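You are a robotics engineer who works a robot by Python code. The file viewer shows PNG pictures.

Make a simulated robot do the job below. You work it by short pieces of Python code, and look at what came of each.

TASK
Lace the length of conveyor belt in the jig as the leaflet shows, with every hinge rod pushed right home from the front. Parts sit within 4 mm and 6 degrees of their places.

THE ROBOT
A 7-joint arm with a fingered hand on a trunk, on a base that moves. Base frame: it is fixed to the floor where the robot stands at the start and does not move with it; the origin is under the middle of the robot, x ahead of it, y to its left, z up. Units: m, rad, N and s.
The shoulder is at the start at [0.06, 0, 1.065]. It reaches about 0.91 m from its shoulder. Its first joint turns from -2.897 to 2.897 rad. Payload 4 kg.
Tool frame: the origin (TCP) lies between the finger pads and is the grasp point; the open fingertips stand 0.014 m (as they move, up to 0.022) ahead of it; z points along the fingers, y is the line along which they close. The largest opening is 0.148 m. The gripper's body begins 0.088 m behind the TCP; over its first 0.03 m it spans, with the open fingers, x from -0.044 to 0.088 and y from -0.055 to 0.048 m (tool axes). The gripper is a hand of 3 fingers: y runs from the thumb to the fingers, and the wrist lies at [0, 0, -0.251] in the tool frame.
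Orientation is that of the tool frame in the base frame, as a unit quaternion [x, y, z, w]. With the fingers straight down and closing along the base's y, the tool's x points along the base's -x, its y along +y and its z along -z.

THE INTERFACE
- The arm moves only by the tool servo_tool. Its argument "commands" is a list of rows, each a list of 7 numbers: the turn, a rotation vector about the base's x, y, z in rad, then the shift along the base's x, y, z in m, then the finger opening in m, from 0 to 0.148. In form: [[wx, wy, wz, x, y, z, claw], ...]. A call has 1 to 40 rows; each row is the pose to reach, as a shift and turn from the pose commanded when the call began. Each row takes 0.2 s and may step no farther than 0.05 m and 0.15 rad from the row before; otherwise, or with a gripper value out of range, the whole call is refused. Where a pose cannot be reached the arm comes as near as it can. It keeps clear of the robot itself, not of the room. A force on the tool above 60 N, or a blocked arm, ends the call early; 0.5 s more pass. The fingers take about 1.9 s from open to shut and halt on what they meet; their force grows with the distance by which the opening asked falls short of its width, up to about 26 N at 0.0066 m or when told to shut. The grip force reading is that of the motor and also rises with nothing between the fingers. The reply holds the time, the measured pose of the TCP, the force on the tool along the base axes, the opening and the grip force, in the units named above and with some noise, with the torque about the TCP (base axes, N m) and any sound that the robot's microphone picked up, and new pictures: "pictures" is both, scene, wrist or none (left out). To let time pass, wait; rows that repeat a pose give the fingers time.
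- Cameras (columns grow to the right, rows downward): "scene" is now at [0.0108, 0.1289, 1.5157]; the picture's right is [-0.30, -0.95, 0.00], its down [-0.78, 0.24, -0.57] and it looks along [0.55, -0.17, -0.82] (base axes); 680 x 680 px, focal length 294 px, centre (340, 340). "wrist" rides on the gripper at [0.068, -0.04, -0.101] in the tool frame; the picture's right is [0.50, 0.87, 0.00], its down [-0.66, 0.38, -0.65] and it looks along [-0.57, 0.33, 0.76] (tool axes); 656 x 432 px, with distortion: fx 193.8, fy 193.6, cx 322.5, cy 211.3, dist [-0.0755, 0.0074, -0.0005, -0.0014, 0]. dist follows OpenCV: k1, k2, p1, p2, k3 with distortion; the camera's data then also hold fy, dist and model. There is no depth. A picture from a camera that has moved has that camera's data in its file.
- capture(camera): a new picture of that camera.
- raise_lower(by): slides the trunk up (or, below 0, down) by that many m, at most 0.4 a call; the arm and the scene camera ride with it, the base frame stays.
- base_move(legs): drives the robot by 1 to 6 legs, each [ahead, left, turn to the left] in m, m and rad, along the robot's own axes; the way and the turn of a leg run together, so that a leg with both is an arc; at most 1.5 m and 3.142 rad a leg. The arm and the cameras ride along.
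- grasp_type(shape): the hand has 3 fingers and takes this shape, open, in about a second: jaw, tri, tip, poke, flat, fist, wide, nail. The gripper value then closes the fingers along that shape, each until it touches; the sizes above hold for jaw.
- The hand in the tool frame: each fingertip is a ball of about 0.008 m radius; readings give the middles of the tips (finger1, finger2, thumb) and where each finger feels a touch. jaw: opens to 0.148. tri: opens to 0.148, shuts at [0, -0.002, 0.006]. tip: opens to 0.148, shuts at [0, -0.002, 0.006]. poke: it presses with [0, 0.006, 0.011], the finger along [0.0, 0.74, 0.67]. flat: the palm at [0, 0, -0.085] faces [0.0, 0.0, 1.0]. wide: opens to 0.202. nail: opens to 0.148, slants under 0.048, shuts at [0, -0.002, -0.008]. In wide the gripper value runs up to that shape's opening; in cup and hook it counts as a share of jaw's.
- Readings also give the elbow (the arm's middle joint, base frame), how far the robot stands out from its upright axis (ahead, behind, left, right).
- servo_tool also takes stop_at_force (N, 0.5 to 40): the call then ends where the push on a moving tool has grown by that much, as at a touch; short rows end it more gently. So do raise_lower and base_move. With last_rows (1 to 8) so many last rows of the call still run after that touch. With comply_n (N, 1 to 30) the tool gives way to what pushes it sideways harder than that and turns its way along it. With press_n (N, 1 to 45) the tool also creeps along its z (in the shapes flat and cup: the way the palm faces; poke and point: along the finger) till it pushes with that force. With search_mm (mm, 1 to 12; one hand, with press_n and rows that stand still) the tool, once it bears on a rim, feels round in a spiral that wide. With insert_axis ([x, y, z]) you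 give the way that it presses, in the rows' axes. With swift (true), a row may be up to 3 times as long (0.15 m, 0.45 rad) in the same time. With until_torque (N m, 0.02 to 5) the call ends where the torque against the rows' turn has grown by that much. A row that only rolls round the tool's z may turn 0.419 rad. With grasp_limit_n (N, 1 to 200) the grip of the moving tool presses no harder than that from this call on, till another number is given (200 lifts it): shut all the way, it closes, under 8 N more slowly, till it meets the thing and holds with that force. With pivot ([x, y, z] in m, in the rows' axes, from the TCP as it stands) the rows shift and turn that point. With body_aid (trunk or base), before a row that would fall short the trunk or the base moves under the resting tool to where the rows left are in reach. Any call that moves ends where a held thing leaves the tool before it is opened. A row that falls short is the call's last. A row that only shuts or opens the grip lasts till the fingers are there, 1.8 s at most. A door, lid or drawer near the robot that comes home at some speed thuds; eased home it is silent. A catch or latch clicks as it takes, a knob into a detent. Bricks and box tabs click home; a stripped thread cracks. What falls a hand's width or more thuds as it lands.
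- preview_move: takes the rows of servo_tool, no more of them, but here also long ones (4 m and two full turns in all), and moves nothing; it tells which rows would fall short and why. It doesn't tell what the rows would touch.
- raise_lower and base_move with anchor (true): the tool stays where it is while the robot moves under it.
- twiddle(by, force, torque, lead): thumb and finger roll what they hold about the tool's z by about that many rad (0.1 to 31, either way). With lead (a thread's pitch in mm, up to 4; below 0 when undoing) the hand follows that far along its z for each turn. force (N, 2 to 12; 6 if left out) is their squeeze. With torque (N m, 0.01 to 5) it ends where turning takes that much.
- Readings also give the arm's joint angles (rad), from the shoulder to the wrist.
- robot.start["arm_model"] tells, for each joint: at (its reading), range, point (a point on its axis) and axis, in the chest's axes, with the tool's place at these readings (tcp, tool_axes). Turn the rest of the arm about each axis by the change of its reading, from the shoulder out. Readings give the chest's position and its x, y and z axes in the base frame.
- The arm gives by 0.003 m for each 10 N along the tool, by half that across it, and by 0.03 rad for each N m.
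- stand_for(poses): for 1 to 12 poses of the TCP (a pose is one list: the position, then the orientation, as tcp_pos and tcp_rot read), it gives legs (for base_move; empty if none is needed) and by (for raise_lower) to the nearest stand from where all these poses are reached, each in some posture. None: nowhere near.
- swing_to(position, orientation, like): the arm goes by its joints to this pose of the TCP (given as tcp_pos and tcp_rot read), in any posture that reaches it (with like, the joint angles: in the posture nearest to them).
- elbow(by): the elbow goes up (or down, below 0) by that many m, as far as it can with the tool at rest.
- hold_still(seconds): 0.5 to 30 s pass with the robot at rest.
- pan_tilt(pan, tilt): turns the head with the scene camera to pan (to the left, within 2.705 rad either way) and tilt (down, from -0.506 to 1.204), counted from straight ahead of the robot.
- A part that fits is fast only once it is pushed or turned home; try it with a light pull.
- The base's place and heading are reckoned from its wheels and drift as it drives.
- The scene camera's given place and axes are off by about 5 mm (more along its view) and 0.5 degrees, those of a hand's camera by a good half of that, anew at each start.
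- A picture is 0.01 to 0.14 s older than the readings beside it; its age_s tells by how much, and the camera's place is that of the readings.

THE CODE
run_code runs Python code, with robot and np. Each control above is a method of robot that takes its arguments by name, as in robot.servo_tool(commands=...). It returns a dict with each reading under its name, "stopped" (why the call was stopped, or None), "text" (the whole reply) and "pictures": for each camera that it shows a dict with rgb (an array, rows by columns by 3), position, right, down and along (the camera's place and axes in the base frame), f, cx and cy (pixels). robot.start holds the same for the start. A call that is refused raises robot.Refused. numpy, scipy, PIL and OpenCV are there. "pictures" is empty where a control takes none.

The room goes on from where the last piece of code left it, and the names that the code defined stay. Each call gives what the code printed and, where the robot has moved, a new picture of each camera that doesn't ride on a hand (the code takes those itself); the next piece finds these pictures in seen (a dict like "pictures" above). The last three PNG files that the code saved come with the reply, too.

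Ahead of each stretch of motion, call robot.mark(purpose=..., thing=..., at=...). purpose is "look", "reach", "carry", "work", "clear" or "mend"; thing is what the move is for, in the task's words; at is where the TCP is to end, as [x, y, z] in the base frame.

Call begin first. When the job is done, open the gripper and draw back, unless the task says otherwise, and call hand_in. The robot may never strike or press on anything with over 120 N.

Request:
begin()

```text
The code runs in /workdir/runs/start0.
time_s: 0.0
tcp_pos: [0.2388, -0.3639, 1.1844]
tcp_rot: [0.0, 1.0, 0.0, 0.0]
contact_force: [0.6, 0.1, 0.0]
ft_torque: [0.02, 0.02, 0.02]
gripper_width: 0.1481
grasp_force: 0.0
shape: jaw
fingertips: [[0.0711, 0.0418, 0.0052], [-0.0708, 0.0405, 0.0067], [-0.0004, -0.0817, 0.0067]]
joint angles: [1.264, 0.14, 0.175, 1.419, -0.024, 1.585, -2.662]
elbow: [0.0918, -0.0774, 1.3923]
trunk travel left (down, up): [-0.5, 0.09]
robot x, y, heading: [0.0015, -0.0025, -0.004]
stands out: [0.322, 0.285, 0.319, 0.454]
chest position: [0.0002, 0.0005, 1.0647]
chest axes: [[1.0, 0.0, 0.0], [0.0, 1.0, 0.0], [0.0, 0.0, 1.0]]
head pan, tilt: [-0.302, 0.958]
at 0 s; pictures: scene
```

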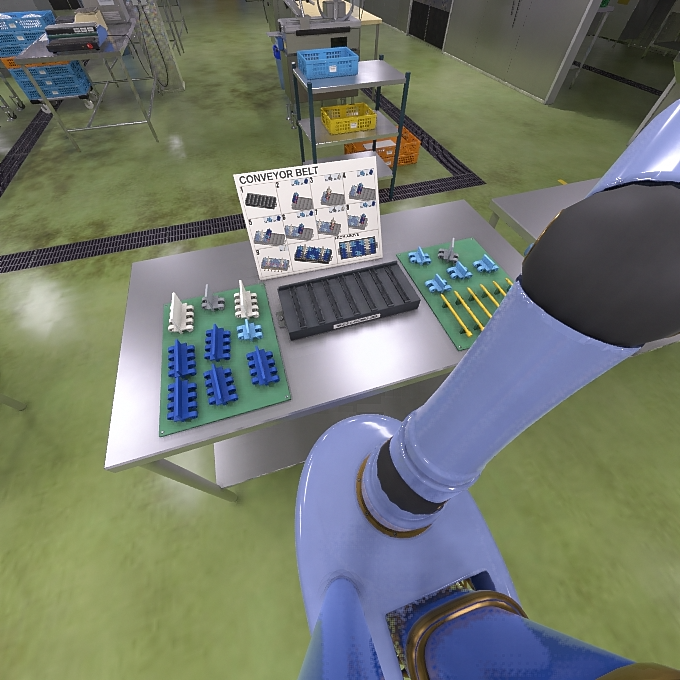

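```python
import numpy as np, cv2, os
from PIL import Image
print(robot.start.keys())
for k,v in robot.start.items():
    if k!='pictures': print(k, v)
p=robot.start['pictures']
for k,v in p.items():
    print(k,{a:b for a,b in v.items() if a!='rgb'})
r=robot.capture(camera='scene')
im=r['pictures']['scene']['rgb']
Image.fromarray(im[145:290,220:400]).resize((1440,1160),Image.LANCZOS).save('leaf.png')
Image.fromarray(im[230:450,140:530]).resize((1560,880),Image.LANCZOS).save('table.png')
r=robot.capture(camera='wrist')
print({a:b for a,b in r['pictures']['wrist'].items() if a!='rgb'})
Image.fromarray(r['pictures']['wrist']['rgb']).save('w.png')
print(os.listdir('.'))
```

```text
dict_keys(['stopped', 'text', 'time_s', 'tcp_pos', 'tcp_rot', 'contact_force', 'ft_torque', 'gripper_width', 'grasp_force', 'shape', 'fingertips', 'joint angles', 'elbow', 'trunk travel left (down, up)', 'robot x, y, heading', 'stands out', 'chest position', 'chest axes', 'head pan, tilt', 'pictures', 'arm_model'])
stopped None
text time_s: 0.0
tcp_pos: [0.2388, -0.3639, 1.1844]
tcp_rot: [0.0, 1.0, 0.0, 0.0]
contact_force: [0.6, 0.1, 0.0]
ft_torque: [0.02, 0.02, 0.02]
gripper_width: 0.1481
grasp_force: 0.0
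shape: jaw
fingertips: [[0.0711, 0.0418, 0.0052], [-0.0708, 0.0405, 0.0067], [-0.0004, -0.0817, 0.0067]]
joint angles: [1.264, 0.14, 0.175, 1.419, -0.024, 1.585, -2.662]
elbow: [0.0918, -0.0774, 1.3923]
trunk travel left (down, up): [-0.5, 0.09]
robot x, y, heading: [0.0015, -0.0025, -0.004]
stands out: [0.322, 0.285, 0.319, 0.454]
chest position: [0.0002, 0.0005, 1.0647]
chest axes: [[1.0, 0.0, 0.0], [0.0, 1.0, 0.0], [0.0, 0.0, 1.0]]
head pan, tilt: [-0.302, 0.958]
time_s 0.0
tcp_pos [0.2388, -0.3639, 1.1844]
tcp_rot [0.0, 1.0, 0.0, 0.0]
contact_force [0.6, 0.1, 0.0]
ft_torque [0.02, 0.02, 0.02]
gripper_width 0.1481
grasp_force 0.0
shape jaw
fingertips [[0.0711, 0.0418, 0.0052], [-0.0708, 0.0405, 0.0067], [-0.0004, -0.0817, 0.0067]]
joint angles [1.264, 0.14, 0.175, 1.419, -0.024, 1.585, -2.662]
elbow [0.0918, -0.0774, 1.3923]
trunk travel left (down, up) [-0.5, 0.09]
robot x, y, heading [0.0015, -0.0025, -0.004]
stands out [0.322, 0.285, 0.319, 0.454]
chest position [0.0002, 0.0005, 1.0647]
chest axes [[1.0, 0.0, 0.0], [0.0, 1.0, 0.0], [0.0, 0.0, 1.0]]
head pan, tilt [-0.302, 0.958]
arm_model {'at': [1.26397, 0.13928, 0.17488, 1.41983, -0.02391, 1.58458, -2.66145], 'range': [[-2.86234, 2.86234], [-1.46608, 2.05949], [-2.56563, 2.56563], [0.03491, 2.56563], [-2.86234, 2.86234], [-2.00713, 2.00713], [-3.00197, 3.00197]], 'point': [[0.06, 0.0, -0.1617], [0.06, 0.0, 0.0002], [0.0642, -0.0133, 0.1002], [0.0909, -0.0765, 0.3286], [0.1377, -0.1683, 0.3665], [0.2392, -0.3633, 0.3695], [0.2392, -0.3633, 0.2995]], 'axis': [[0.0, 0.0, -1.0], [0.9533, 0.3021, 0.0], [0.0419, -0.1323, 0.9903], [0.8867, 0.4618, 0.0241], [0.4616, -0.887, 0.0139], [0.8871, 0.4616, 0.0002], [0.0002, 0.0, -1.0]], 'slides': [False, False, False, False, False, False, False], 'tcp': [0.2393, -0.3633, 0.1189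], 'tool_axes': [[-1.0, 0.0004, -0.0002], [0.0004, 1.0, 0.0], [0.0002, 0.0, -1.0]]}
scene {'position': array([0.0108, 0.1289, 1.5157]), 'right': array([-0.2967, -0.955 ,  0.    ]), 'down': array([-0.7817,  0.2429, -0.5745]), 'along': array([ 0.5486, -0.1704, -0.8185]), 'f': 293.5, 'cx': 340.0, 'cy': 340.0, 'age_s': 0.084}
wrist {'position': array([ 0.1716, -0.4028,  1.2849]), 'right': array([-5.00e-01,  8.66e-01,  1.00e-04]), 'down': array([0.6561, 0.3787, 0.6527]), 'along': array([ 0.5652,  0.3264, -0.7576]), 'f': 193.8, 'cx': 322.5, 'cy': 211.3, 'fy': 193.6, 'dist': array([-0.0755,  0.0074, -0.0005, -0.0014,  0.    ]), 'model': 'radial', 'age_s': 0.061}
{'position': array([ 0.1716, -0.4028,  1.2849]), 'right': array([-5.00e-01,  8.66e-01,  1.00e-04]), 'down': array([0.6561, 0.3787, 0.6527]), 'along': array([ 0.5652,  0.3264, -0.7576]), 'f': 193.8, 'cx': 322.5, 'cy': 211.3, 'fy': 193.6, 'dist': array([-0.0755,  0.0074, -0.0005, -0.0014,  0.    ]), 'model': 'radial', 'age_s': 0.061}
['table.png', 'now.json', '.link', 'leaf.png', '.new', '.mark', 'w.png', '.shown', 'printed.txt', 'pics']
at 0 s; pictures: leaf.png, table.png, w.png
```

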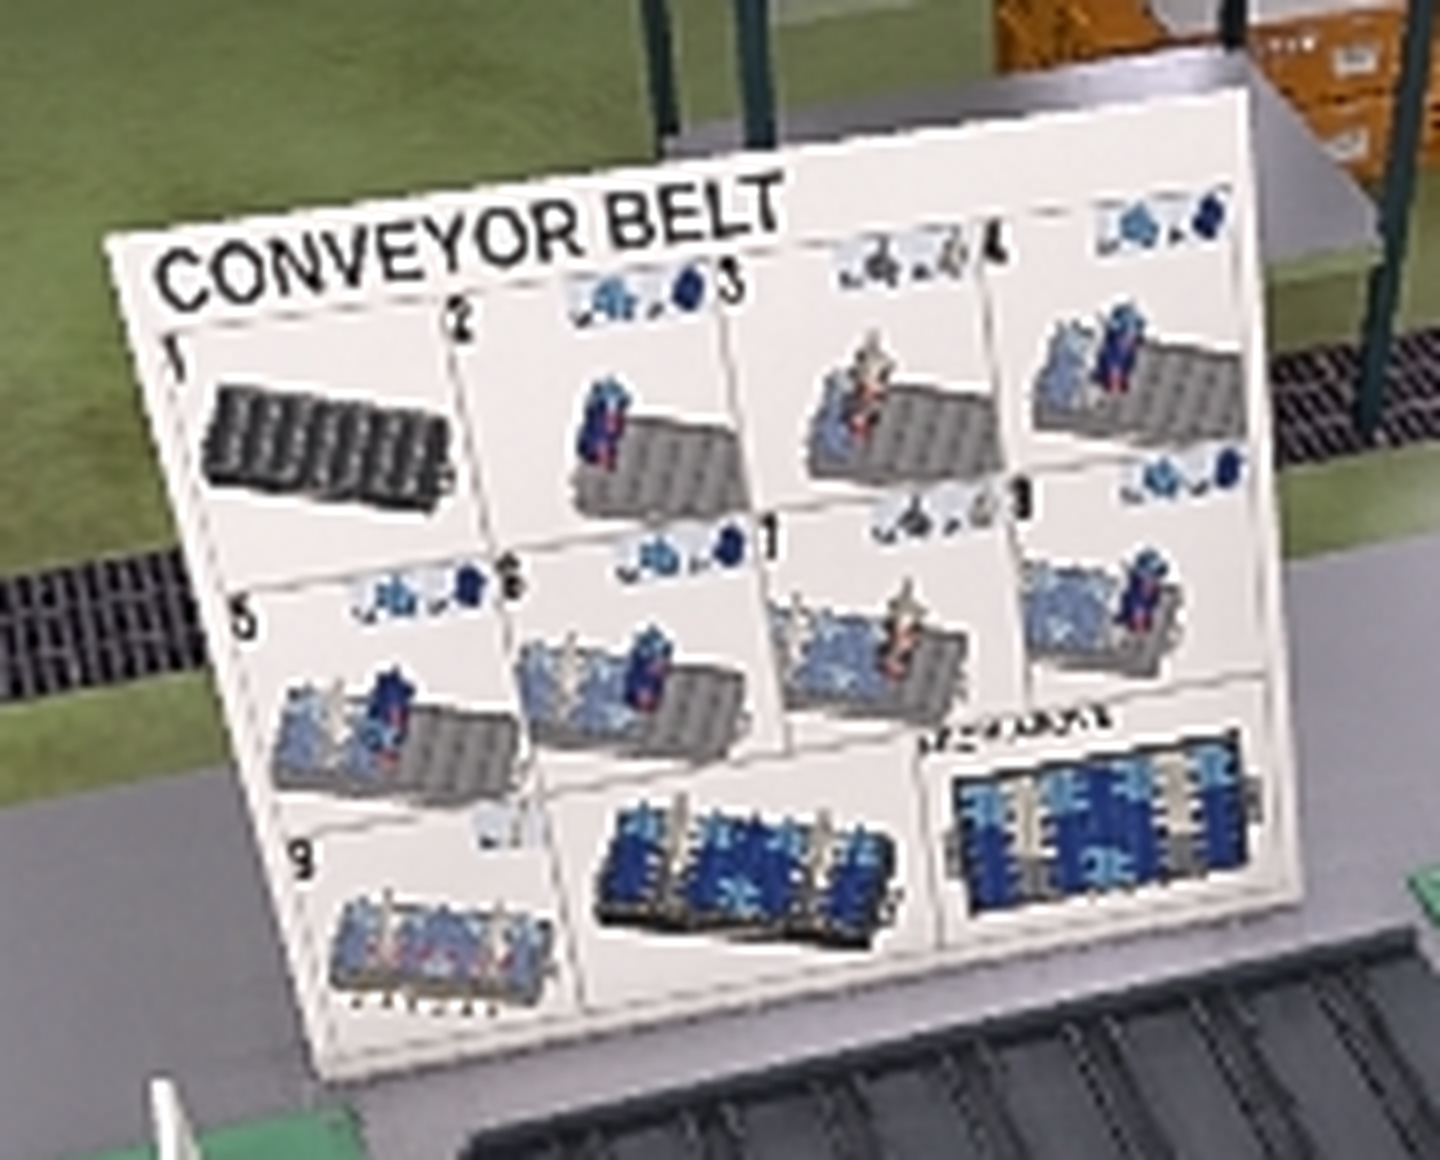

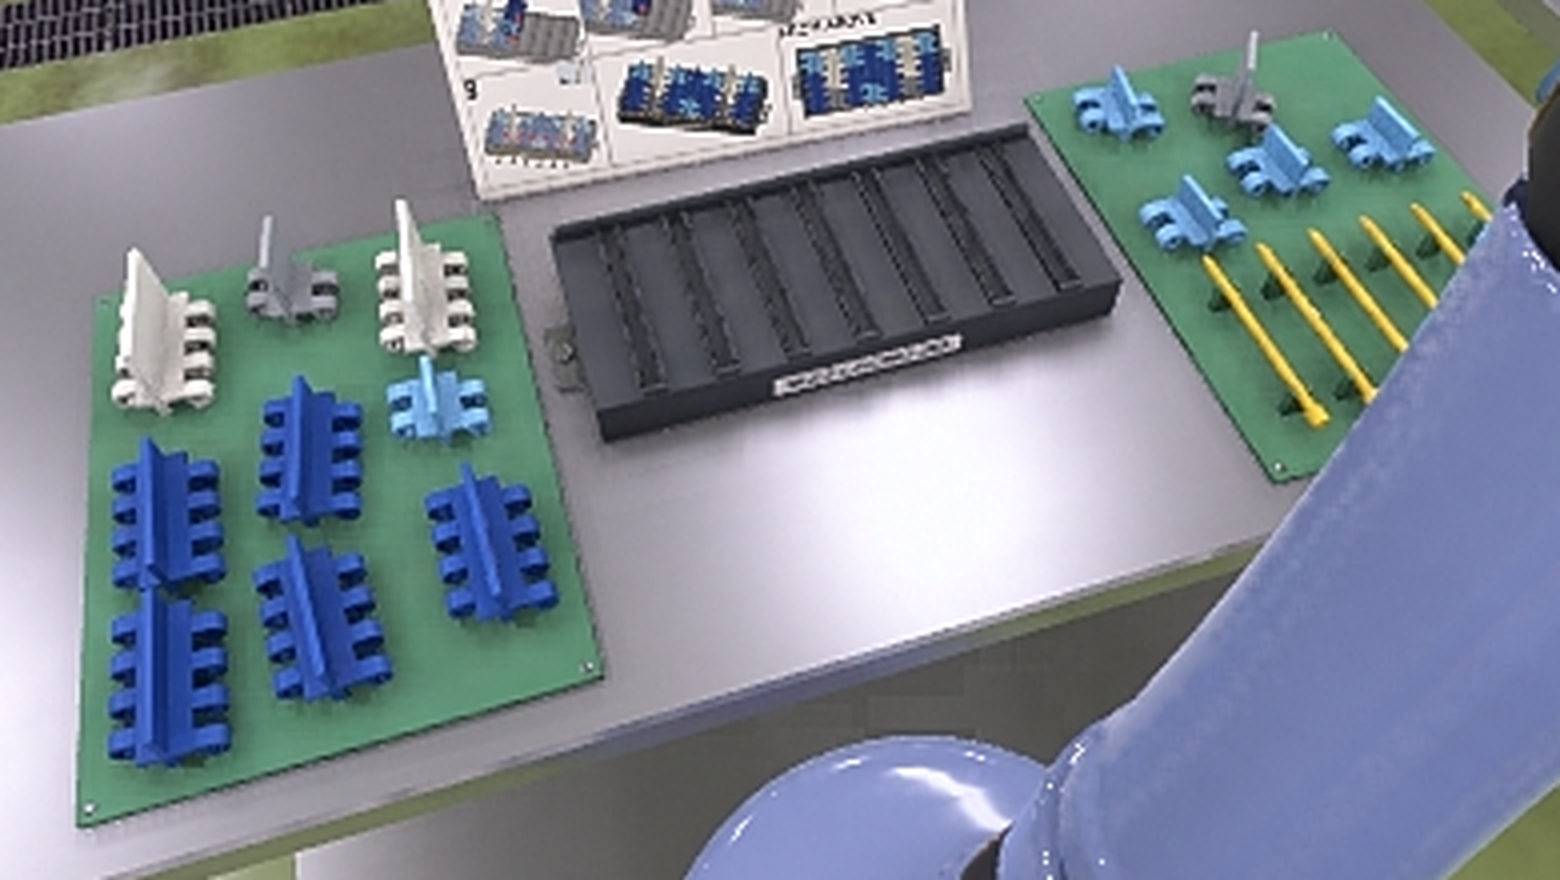

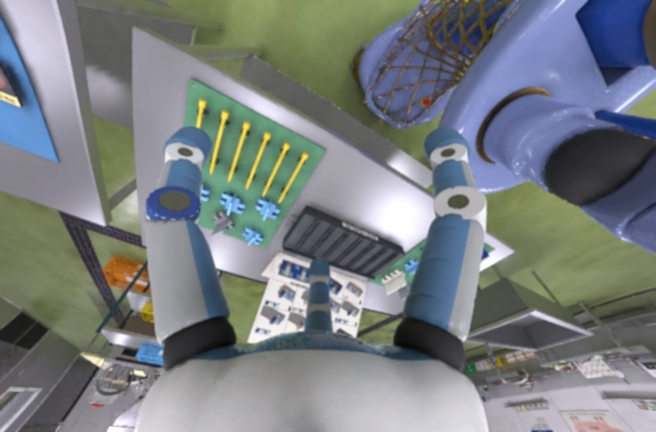

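```python
from scipy.spatial.transform import Rotation as Rot
from scipy.optimize import least_squares
np.set_printoptions(precision=4,suppress=True,linewidth=160)
def grab(cam,n=6):
    ps=[robot.capture(camera=cam)['pictures'][cam] for i in range(n)]
    c=dict(ps[-1]); c['rgb']=np.mean([p['rgb'].astype(np.float32) for p in ps],0)
    for k in ['position','right','down','along']:
        c[k]=np.mean([p[k] for p in ps],0)
    return c
def camR(c):
    R=np.array([c['right'],c['down'],c['along']],float)
    u,s,vt=np.linalg.svd(R); return u@vt
def KD(c):
    K=np.array([[c['f'],0,c['cx']],[0,c.get('fy',c['f']),c['cy']],[0,0,1.]])
    return K,np.array(c.get('dist',np.zeros(5)),float)
def proj(c,P):
    P=np.atleast_2d(np.array(P,float)); q=(P-c['position'])@camR(c).T
    x=q[:,0]/q[:,2]; y=q[:,1]/q[:,2]; K,D=KD(c); r2=x*x+y*y
    f=1+D[0]*r2+D[1]*r2**2+D[4]*r2**3
    xd=x*f+2*D[2]*x*y+D[3]*(r2+2*x*x); yd=y*f+D[2]*(r2+2*y*y)+2*D[3]*x*y
    return np.c_[K[0,0]*xd+K[0,2],K[1,1]*yd+K[1,2]]
def ray(c,uv):
    uv=np.atleast_2d(np.array(uv,float)); K,D=KD(c)
    n=cv2.undistortPointsIter(uv.reshape(-1,1,2),K,D,None,None,(3,100,1e-10)).reshape(-1,2)
    d=np.c_[n,np.ones(len(n))]@camR(c); return d/np.linalg.norm(d,axis=1)[:,None]
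def onz(c,uv,z):
    d=ray(c,uv); t=(z-c['position'][2])/d[:,2]; return c['position']+d*t[:,None]
def tri(obs):
    A=np.zeros((3,3));b=np.zeros(3)
    for c,uv in obs:
        d=ray(c,uv)[0]; M=np.eye(3)-np.outer(d,d); A+=M; b+=M@c['position']
    P=np.linalg.solve(A,b)
    return P,[np.round(proj(c,P)[0]-uv,1).tolist() for c,uv in obs]
def crop(c,x0,y0,x1,y1,s,name,step=10,gamma=1.0,pts=None):
    im=np.clip(c['rgb'],0,255)[y0:y1,x0:x1].astype(np.float32)
    im=255*(im/255)**gamma
    im=np.clip(cv2.resize(im,None,fx=s,fy=s,interpolation=cv2.INTER_CUBIC),0,255).astype(np.uint8).copy()
    for x in range((x0+step-1)//step*step,x1,step):
        X=int((x-x0+.5)*s); cv2.line(im,(X,0),(X,8),(255,0,0),1); cv2.putText(im,str(x),(X-12,20),0,.4,(255,0,0),1)
    for y in range((y0+step-1)//step*step,y1,step):
        Y=int((y-y0+.5)*s); cv2.line(im,(0,Y),(8,Y),(255,0,0),1); cv2.putText(im,str(y),(10,Y+4),0,.4,(255,0,0),1)
    if pts is not None:
        for u,v in pts: cv2.circle(im,(int((u-x0+.5)*s),int((v-y0+.5)*s)),2,(255,0,255),-1)
    Image.fromarray(im).save(name)
S0=grab('scene',10); W0=grab('wrist',10)
crop(S0,150,270,310,440,8,'a.png')
crop(S0,270,225,520,360,6,'b.png',gamma=.7)
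crop(W0,170,60,430,340,5,'c.png',step=20)
```

```text
at 0 s; pictures: a.png, b.png, c.png
```

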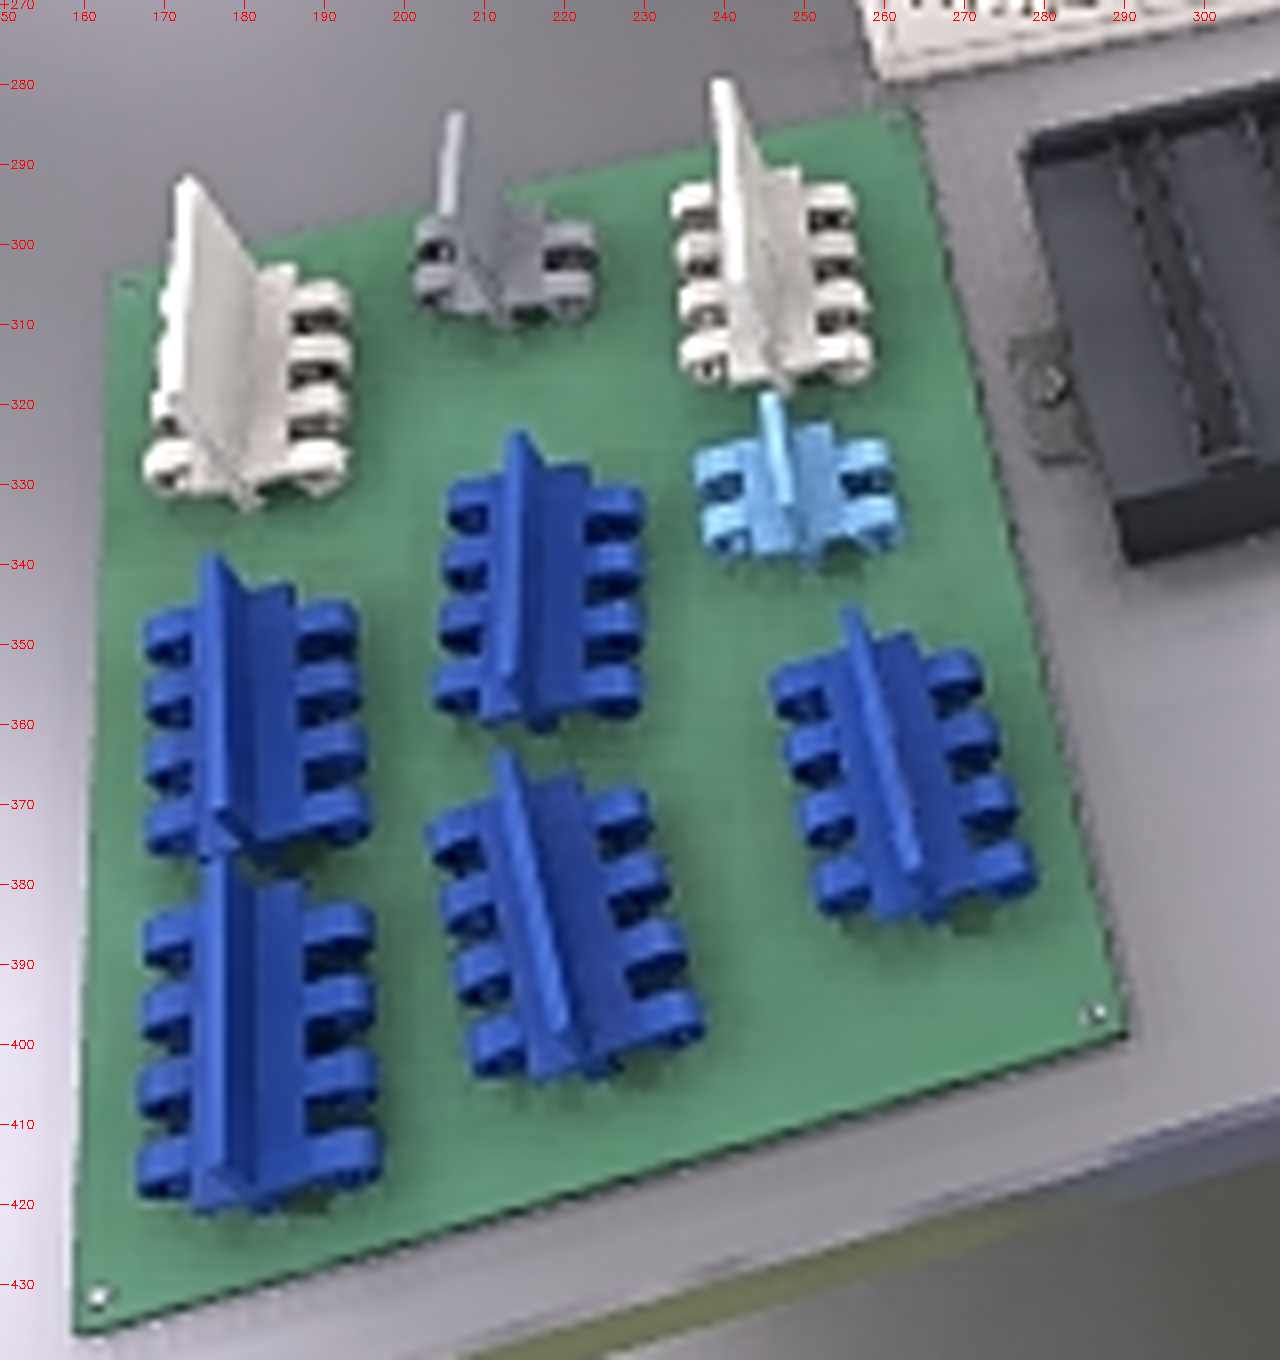

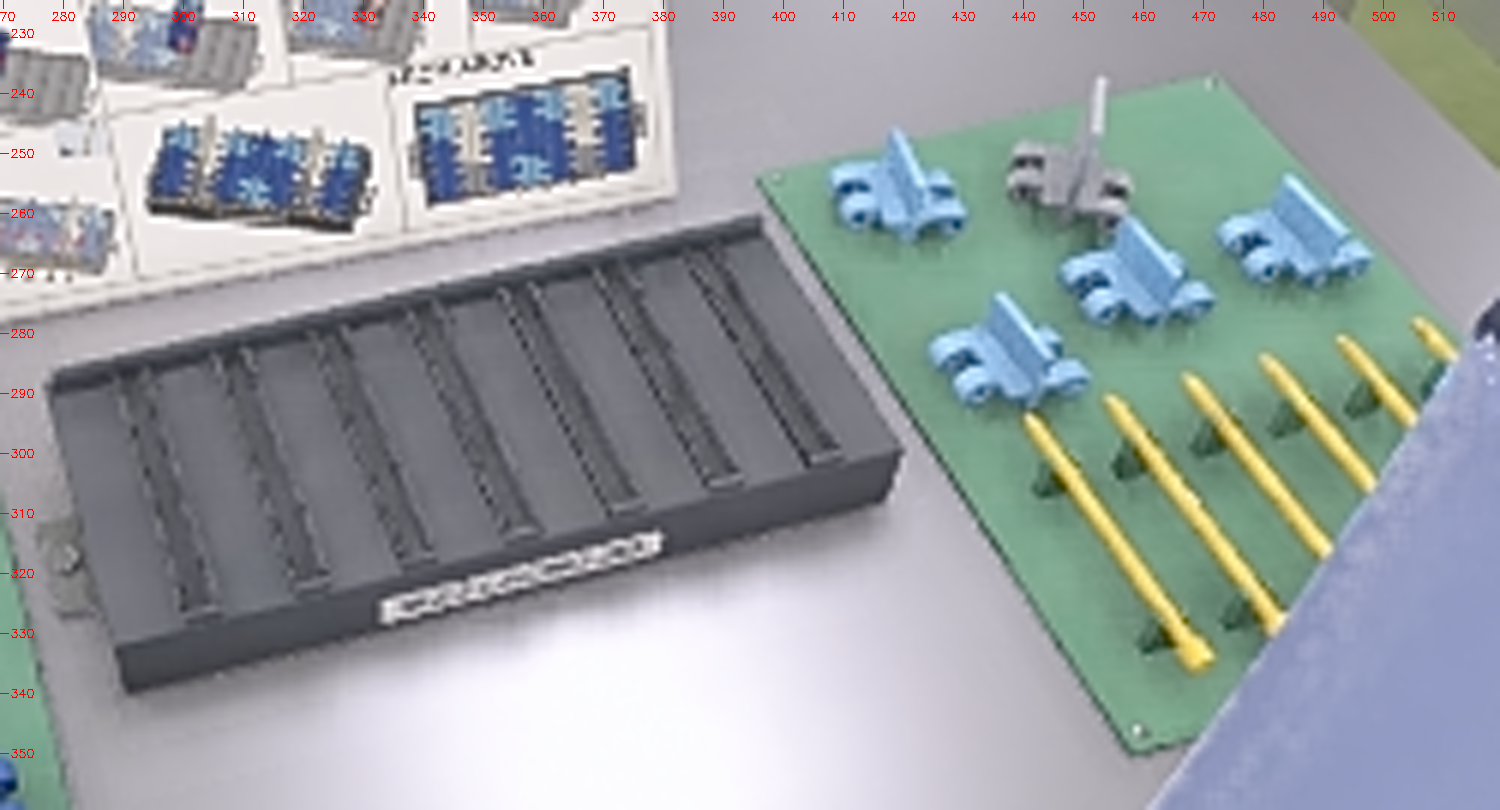

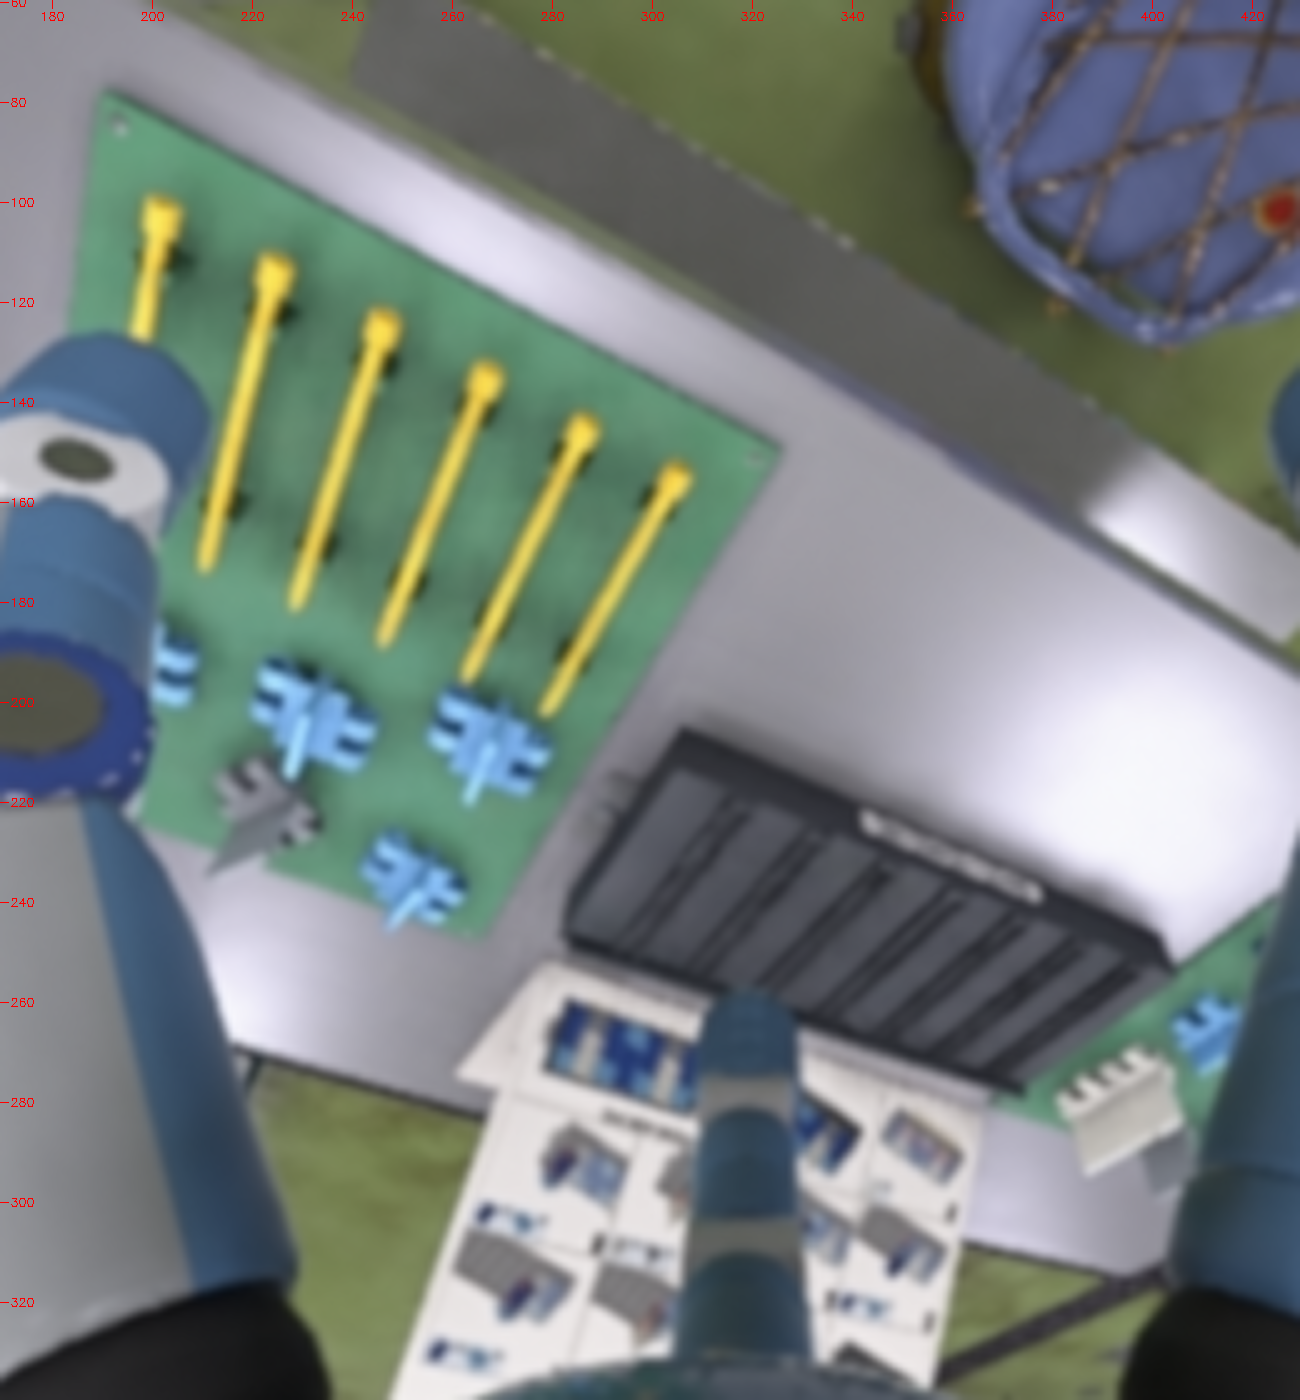

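```python
pairs={'screwFL':((458.7,346.2),(320.3,151.2)),'screwBL':((398.7,254),(263.5,245.5)),'rod1head':((469.2,335),(304.6,153.5)),'rod1tip':((440.8,293),(278,202.8)),
'rod2tip':((454,290),(262.5,196.2)),'rod3tip':((467,286.5),(245.8,188.8)),'rod4tip':((480,283.3),(228,181.6)),'jigFRtop':((419.7,299.5),(304,213)),'jigFRbot':((416.5,308),(306,205.5)),'jigFLbot':((290.7,339.7),(401,246.5)),'jigFLtop':((289.3,332),(404,253))}
for k,(a,b) in pairs.items():
    print(k,*tri([(S0,np.array(a)),(W0,np.array(b))]))
```

```text
screwFL [ 0.339  -0.3128  0.8501] [[0.3, 0.6], [-0.3, 0.8]]
screwBL [ 0.7472 -0.3151  0.8461] [[-0.0, 0.7], [-0.3, 0.6]]
rod1head [ 0.3531 -0.3452  0.8708] [[0.2, 0.5], [-0.2, 0.6]]
rod1tip [ 0.5142 -0.3451  0.8738] [[0.1, 0.5], [-0.2, 0.5]]
rod2tip [ 0.5135 -0.3892  0.874 ] [[0.1, 0.5], [-0.2, 0.5]]
rod3tip [ 0.5143 -0.4349  0.8732] [[0.1, 0.8], [-0.4, 0.8]]
rod4tip [ 0.5152 -0.4811  0.8728] [[0.1, 0.7], [-0.4, 0.8]]
jigFRtop [ 0.5058 -0.2695  0.8796] [[0.0, 0.2], [-0.1, 0.2]]
jigFRbot [ 0.5042 -0.2664  0.8455] [[0.0, 0.0], [-0.0, 0.0]]
jigFLbot [0.5049 0.1204 0.8423] [[-0.0, -0.2], [0.1, -0.1]]
jigFLtop [0.5039 0.1193 0.8753] [[0.2, 0.7], [-0.2, 0.5]]
at 0 s; pictures: none, as the robot has not moved
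```

```python
def topdown(c,z,x0,x1,y0,y1,res,name=None,gamma=1.0,step=0.02,lines=None):
    # picture: up = +x, left = +y
    xs=np.arange(x1,x0,-res); ys=np.arange(y1,y0,-res)
    X,Y=np.meshgrid(xs,ys,indexing='ij'); P=np.c_[X.ravel(),Y.ravel(),np.full(X.size,z)]
    uv=proj(c,P).reshape(len(xs),len(ys),2).astype(np.float32)
    im=cv2.remap(c['rgb'].astype(np.float32),uv[...,0],uv[...,1],cv2.INTER_CUBIC)
    im=(255*(np.clip(im,0,255)/255)**gamma).astype(np.uint8).copy()
    if name:
        o=im.copy()
        for x in np.arange(np.ceil(x0/step)*step,x1,step):
            r=int(round((x1-x)/res)); cv2.line(o,(0,r),(10,r),(255,0,0),1); cv2.putText(o,'%.3f'%x,(12,r+4),0,.4,(255,0,0),1)
            for y in np.arange(np.ceil(y0/step)*step,y1,step):
                cv2.circle(o,(int(round((y1-y)/res)),r),1,(255,0,0),-1)
        for y in np.arange(np.ceil(y0/step)*step,y1,step):
            k=int(round((y1-y)/res)); cv2.line(o,(k,0),(k,10),(255,0,0),1); cv2.putText(o,'%.3f'%y,(k-20,22),0,.35,(255,0,0),1)
        Image.fromarray(o).save(name)
    return im
topdown(S0,0.862,0.28,0.78,0.12,0.48,0.0004,'a.png')
topdown(S0,0.877,0.46,0.72,-0.31,0.16,0.00033,'b.png',gamma=.6)
topdown(S0,0.862,0.28,0.78,-0.64,-0.28,0.0004,'c.png');
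print(onz(S0,[(234,174),(376,156),(260,279),(382,257)],0.845))
print(onz(S0,[(105,469),(132,263),(465,199)],0.845))
```

```text
[[ 1.5026  0.1793  0.845 ]
 [ 1.4773 -0.5146  0.845 ]
 [ 0.7705  0.1667  0.845 ]
 [ 0.7542 -0.2552  0.845 ]]
[[ 0.288   0.5679  0.845 ]
 [ 0.9789  0.5735  0.845 ]
 [ 0.997  -0.7288  0.845 ]]
at 0 s; pictures: a.png, b.png, c.png
```

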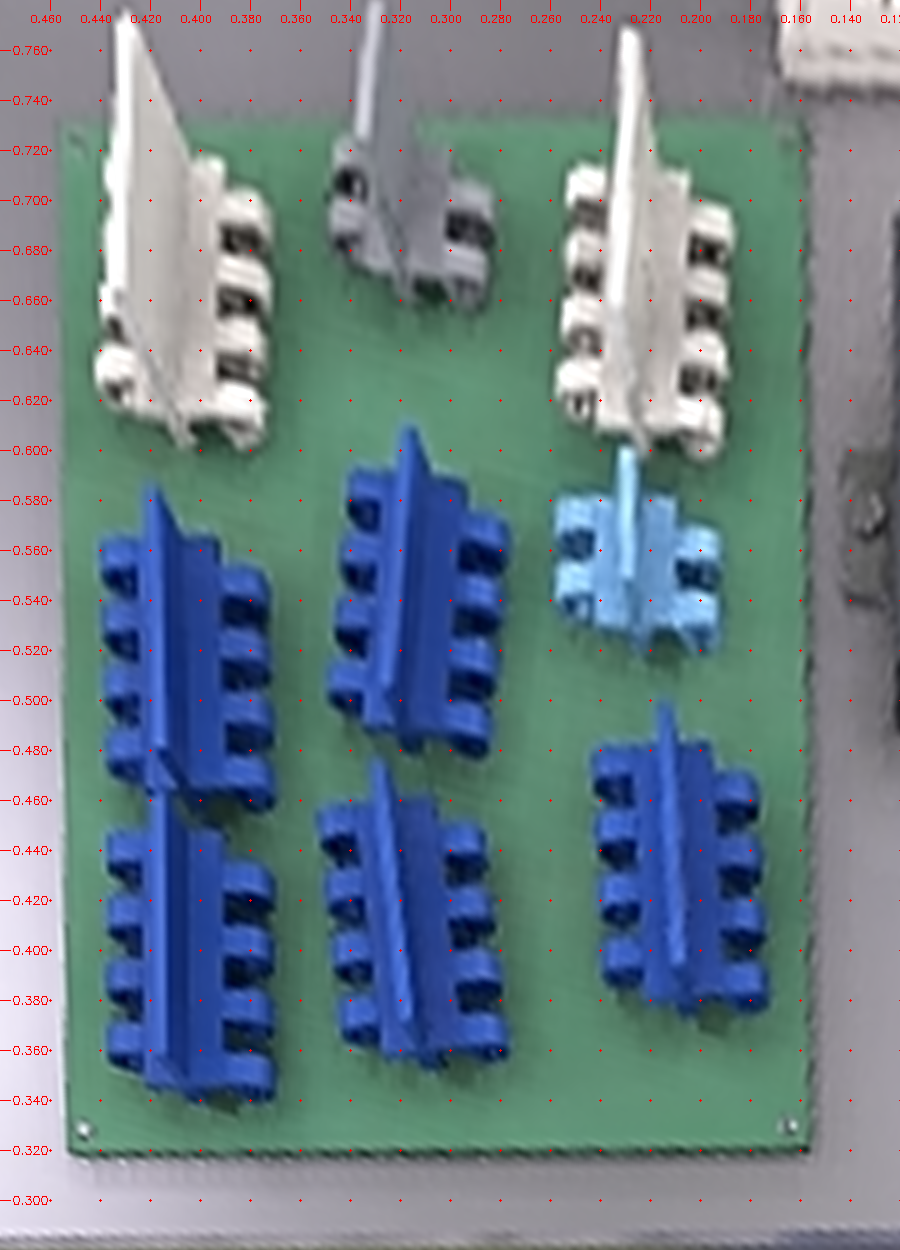

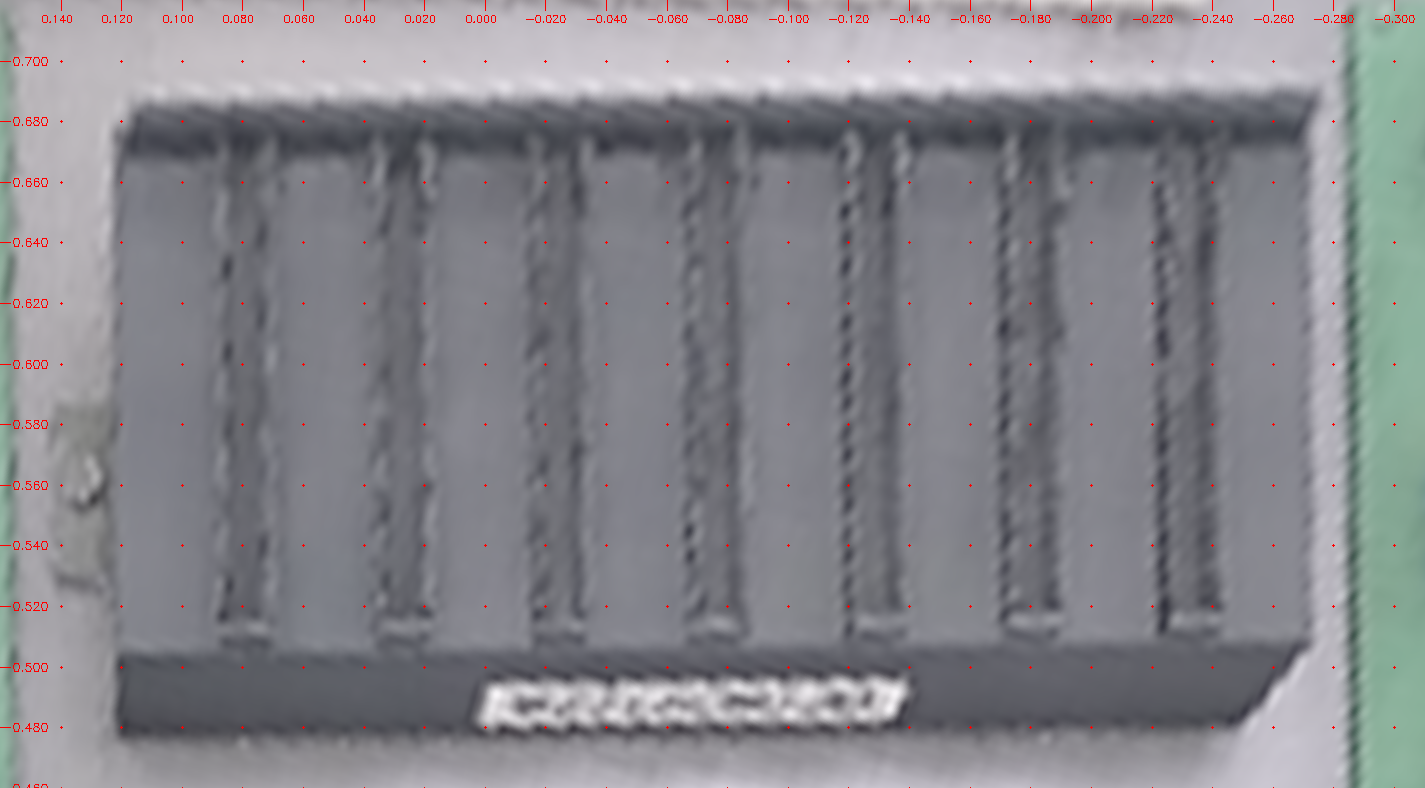

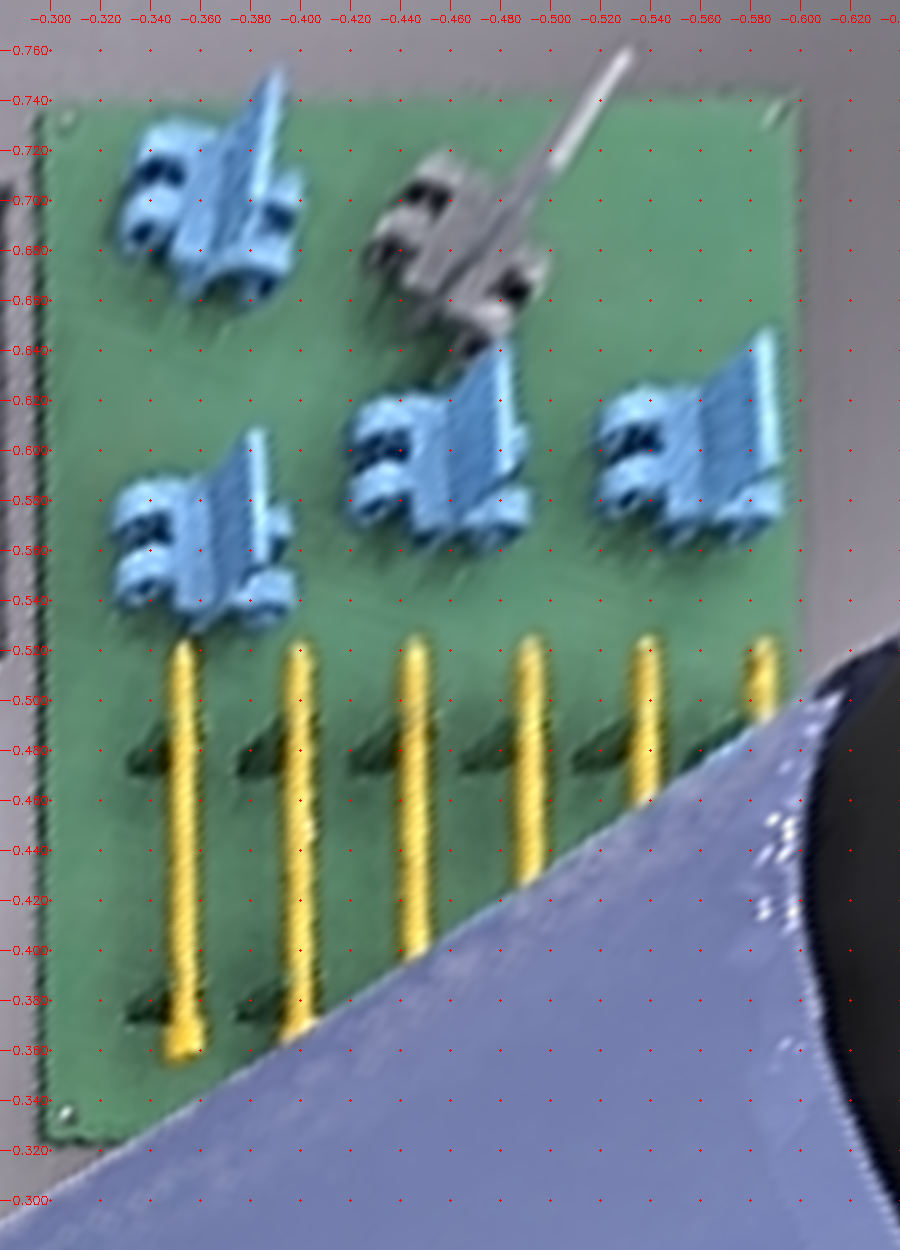

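```python
crop(S0,90,380,560,680,3,'a.png',step=20,gamma=.7)
crop(W0,220,0,656,280,3,'b.png',step=20,gamma=.7)
parts0={'W1':(0.66,0.405),'G1':(0.69,0.315),'W2':(0.655,0.222),'L1':(0.55,0.225),'D1':(0.512,0.405),'L2':(0.697,-0.365),'G2':(0.68,-0.463),'L5':(0.597,-0.555),'R6':(0.40,-0.57),'J7':(0.645,-0.232)}
for tilt in (0,15,25):
    q=(Rot.from_euler('y',-tilt,degrees=True)*Rot.from_quat([0,1,0,0])).as_quat()
    poses=[[x,y,0.90,*q] for x,y in parts0.values()]
    r=robot.stand_for(poses=poses); print(tilt,r['text'])
print(onz(S0,[(236,497)],0))
```

```text
0 legs: None
by: None
15 legs: None
by: None
25 legs: None
by: None
[[0.328  0.5299 0.    ]]
at 0 s; pictures: scene, a.png, b.png
```

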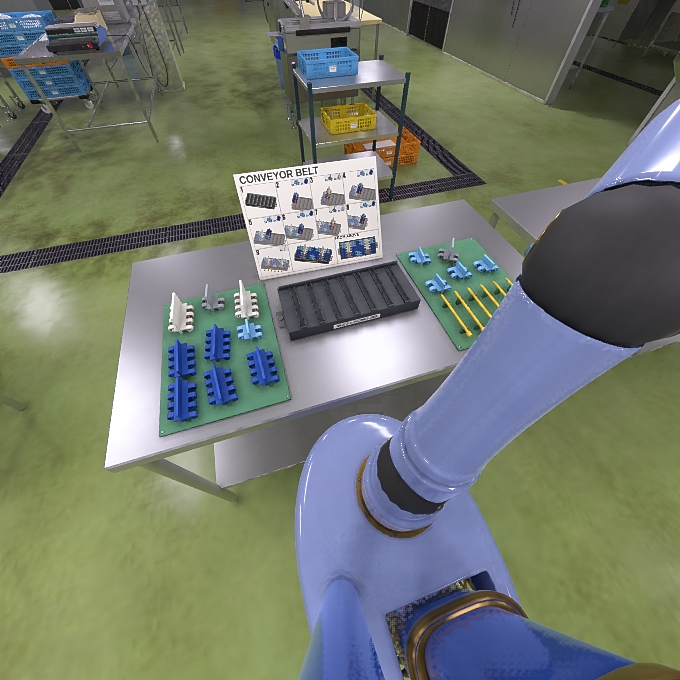

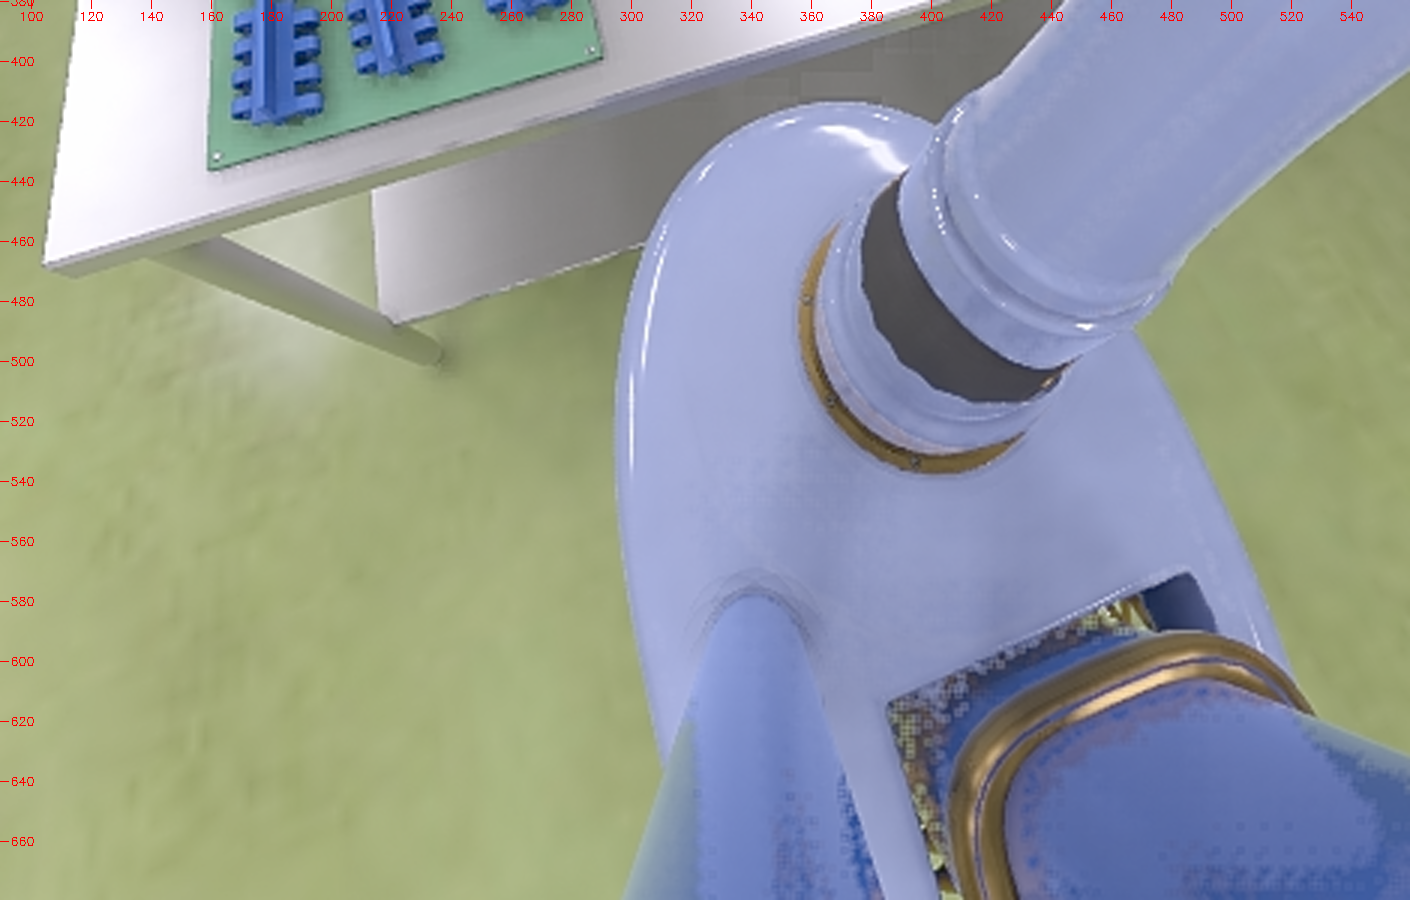

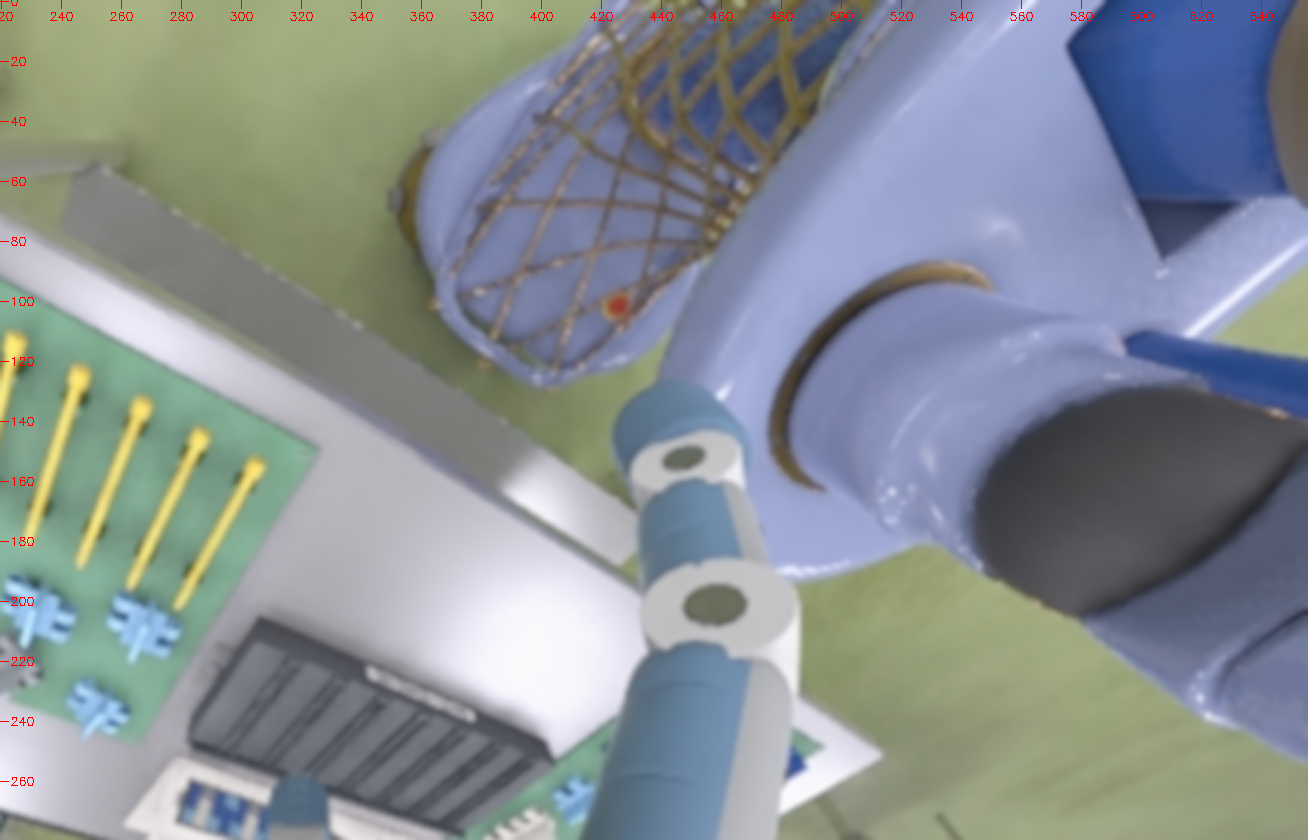

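```python
import pickle
DOWN=Rot.from_quat([0,1,0,0])
def ori(yaw=0,tilt=0,roll=0):
    # degrees: yaw about base z, tilt = fingers leaning forward, roll about base x
    return Rot.from_euler('z',yaw,degrees=True)*Rot.from_euler('x',roll,degrees=True)*Rot.from_euler('y',-tilt,degrees=True)*DOWN
ST={'pos':np.array(robot.start['tcp_pos']),'rot':Rot.from_quat(robot.start['tcp_rot']),'g':0.148,'r':robot.start}
LOG=[]
def upd(r):
    ST['pos']=np.array(r['tcp_pos']); ST['rot']=Rot.from_quat(r['tcp_rot']); ST['r']=r
    LOG.append({k:v for k,v in r.items() if k!='pictures'}); return r
def show(r,full=False):
    if full: print(r['text']); return
    e=(Rot.from_quat(r['tcp_rot'])*DOWN.inv()).as_euler('ZXY',degrees=True)
    print('t',r['time_s'],'pos',r['tcp_pos'],'yaw,roll,tilt',np.round(e*[1,1,-1],2),'F',r['contact_force'],'T',r['ft_torque'],'w',r['gripper_width'],'gf',r['grasp_force'],'stopped',r['stopped'])
    known=('time_s','tcp_pos','tcp_rot','contact_force','ft_torque','gripper_width','grasp_force','shape','fingertips','joint angles','elbow','trunk travel','robot x','stands out','chest','head pan')
    for l in r['text'].split('\n'):
        if l and not l.startswith(known): print('   |',l)
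def path(wps,vmax=0.042,wmax=0.12,acc=0.016,vend=None,blend=0.03):
    """wps: list of (pos, rot or None, opening or None); a smooth path with eased ends -> rows"""
    P=[ST['pos']];R=[ST['rot']];G=[ST['g']]
    for w in wps:
        P.append(np.array(w[0],float)); R.append(w[1] if len(w)>1 and w[1] is not None else R[-1]); G.append(w[2] if len(w)>2 and w[2] is not None else G[-1])
    V=np.array([np.r_[(r*R[0].inv()).as_rotvec(),p-P[0],g] for p,r,g in zip(P,R,G)])
    L=[max(np.linalg.norm(V[i+1,3:6]-V[i,3:6]),np.linalg.norm(V[i+1,:3]-V[i,:3])*vmax/wmax,abs(V[i+1,6]-V[i,6])*vmax/0.018*(vmax>0.02),1e-6) for i in range(len(V)-1)]
    s=np.r_[0,np.cumsum(L)]
    def at(u):
        x=np.array([np.interp(u,s,V[:,k]) for k in range(7)])
        for i in range(1,len(s)-1):
            b=min(blend,L[i-1]/2,L[i]/2)
            if abs(u-s[i])<b:
                t=(u-s[i]+b)/(2*b); a=V[i]+(V[i-1]-V[i])*b/L[i-1]; c=V[i]+(V[i+1]-V[i])*b/L[i]
                x=(1-t)**2*a+2*t*(1-t)*V[i]+t*t*c
        return x
    for n in range(1,200):
        v=np.array([min(vmax,acc*(i+0.7),(acc*(n-i-0.5) if vend is None else vend+acc*(n-i-1))) for i in range(n)])
        if v.sum()>=s[-1]: break
    u=np.cumsum(v)*s[-1]/v.sum()
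    return [at(x).tolist() for x in u]
def run(rows,**kw):
    r=robot.servo_tool(commands=rows,**kw); ST['g']=rows[-1][6]; upd(r); show(r); return r
def go(wps,pk={},**kw):
    return run(path(wps,**pk),**kw)
def prev(wps,**pk):
    rows=path(wps,**pk); t=robot.preview_move(commands=rows)['text']; print(len(rows),'rows;',t)
print(robot.capture(camera='wrist').keys())
prev([((0.53,-0.10,0.99),ori(0,0))])
prev([((0.53,-0.10,0.99),ori(0,0)),((0.55,0.225,0.97),ori(0,0),0.04)])
```

```text
dict_keys(['stopped', 'text', 'taken', 'pictures'])
13 rows; every row is in reach
fingertips at the last pose, as now bent (base frame): [[0.459, -0.058, 0.983], [0.601, -0.058, 0.983], [0.53, -0.181, 0.983]]
21 rows; every row is in reach
fingertips at the last pose, as now bent (base frame): [[0.479, 0.267, 0.963], [0.621, 0.267, 0.963], [0.55, 0.144, 0.963]]
at 0 s; pictures: scene
```

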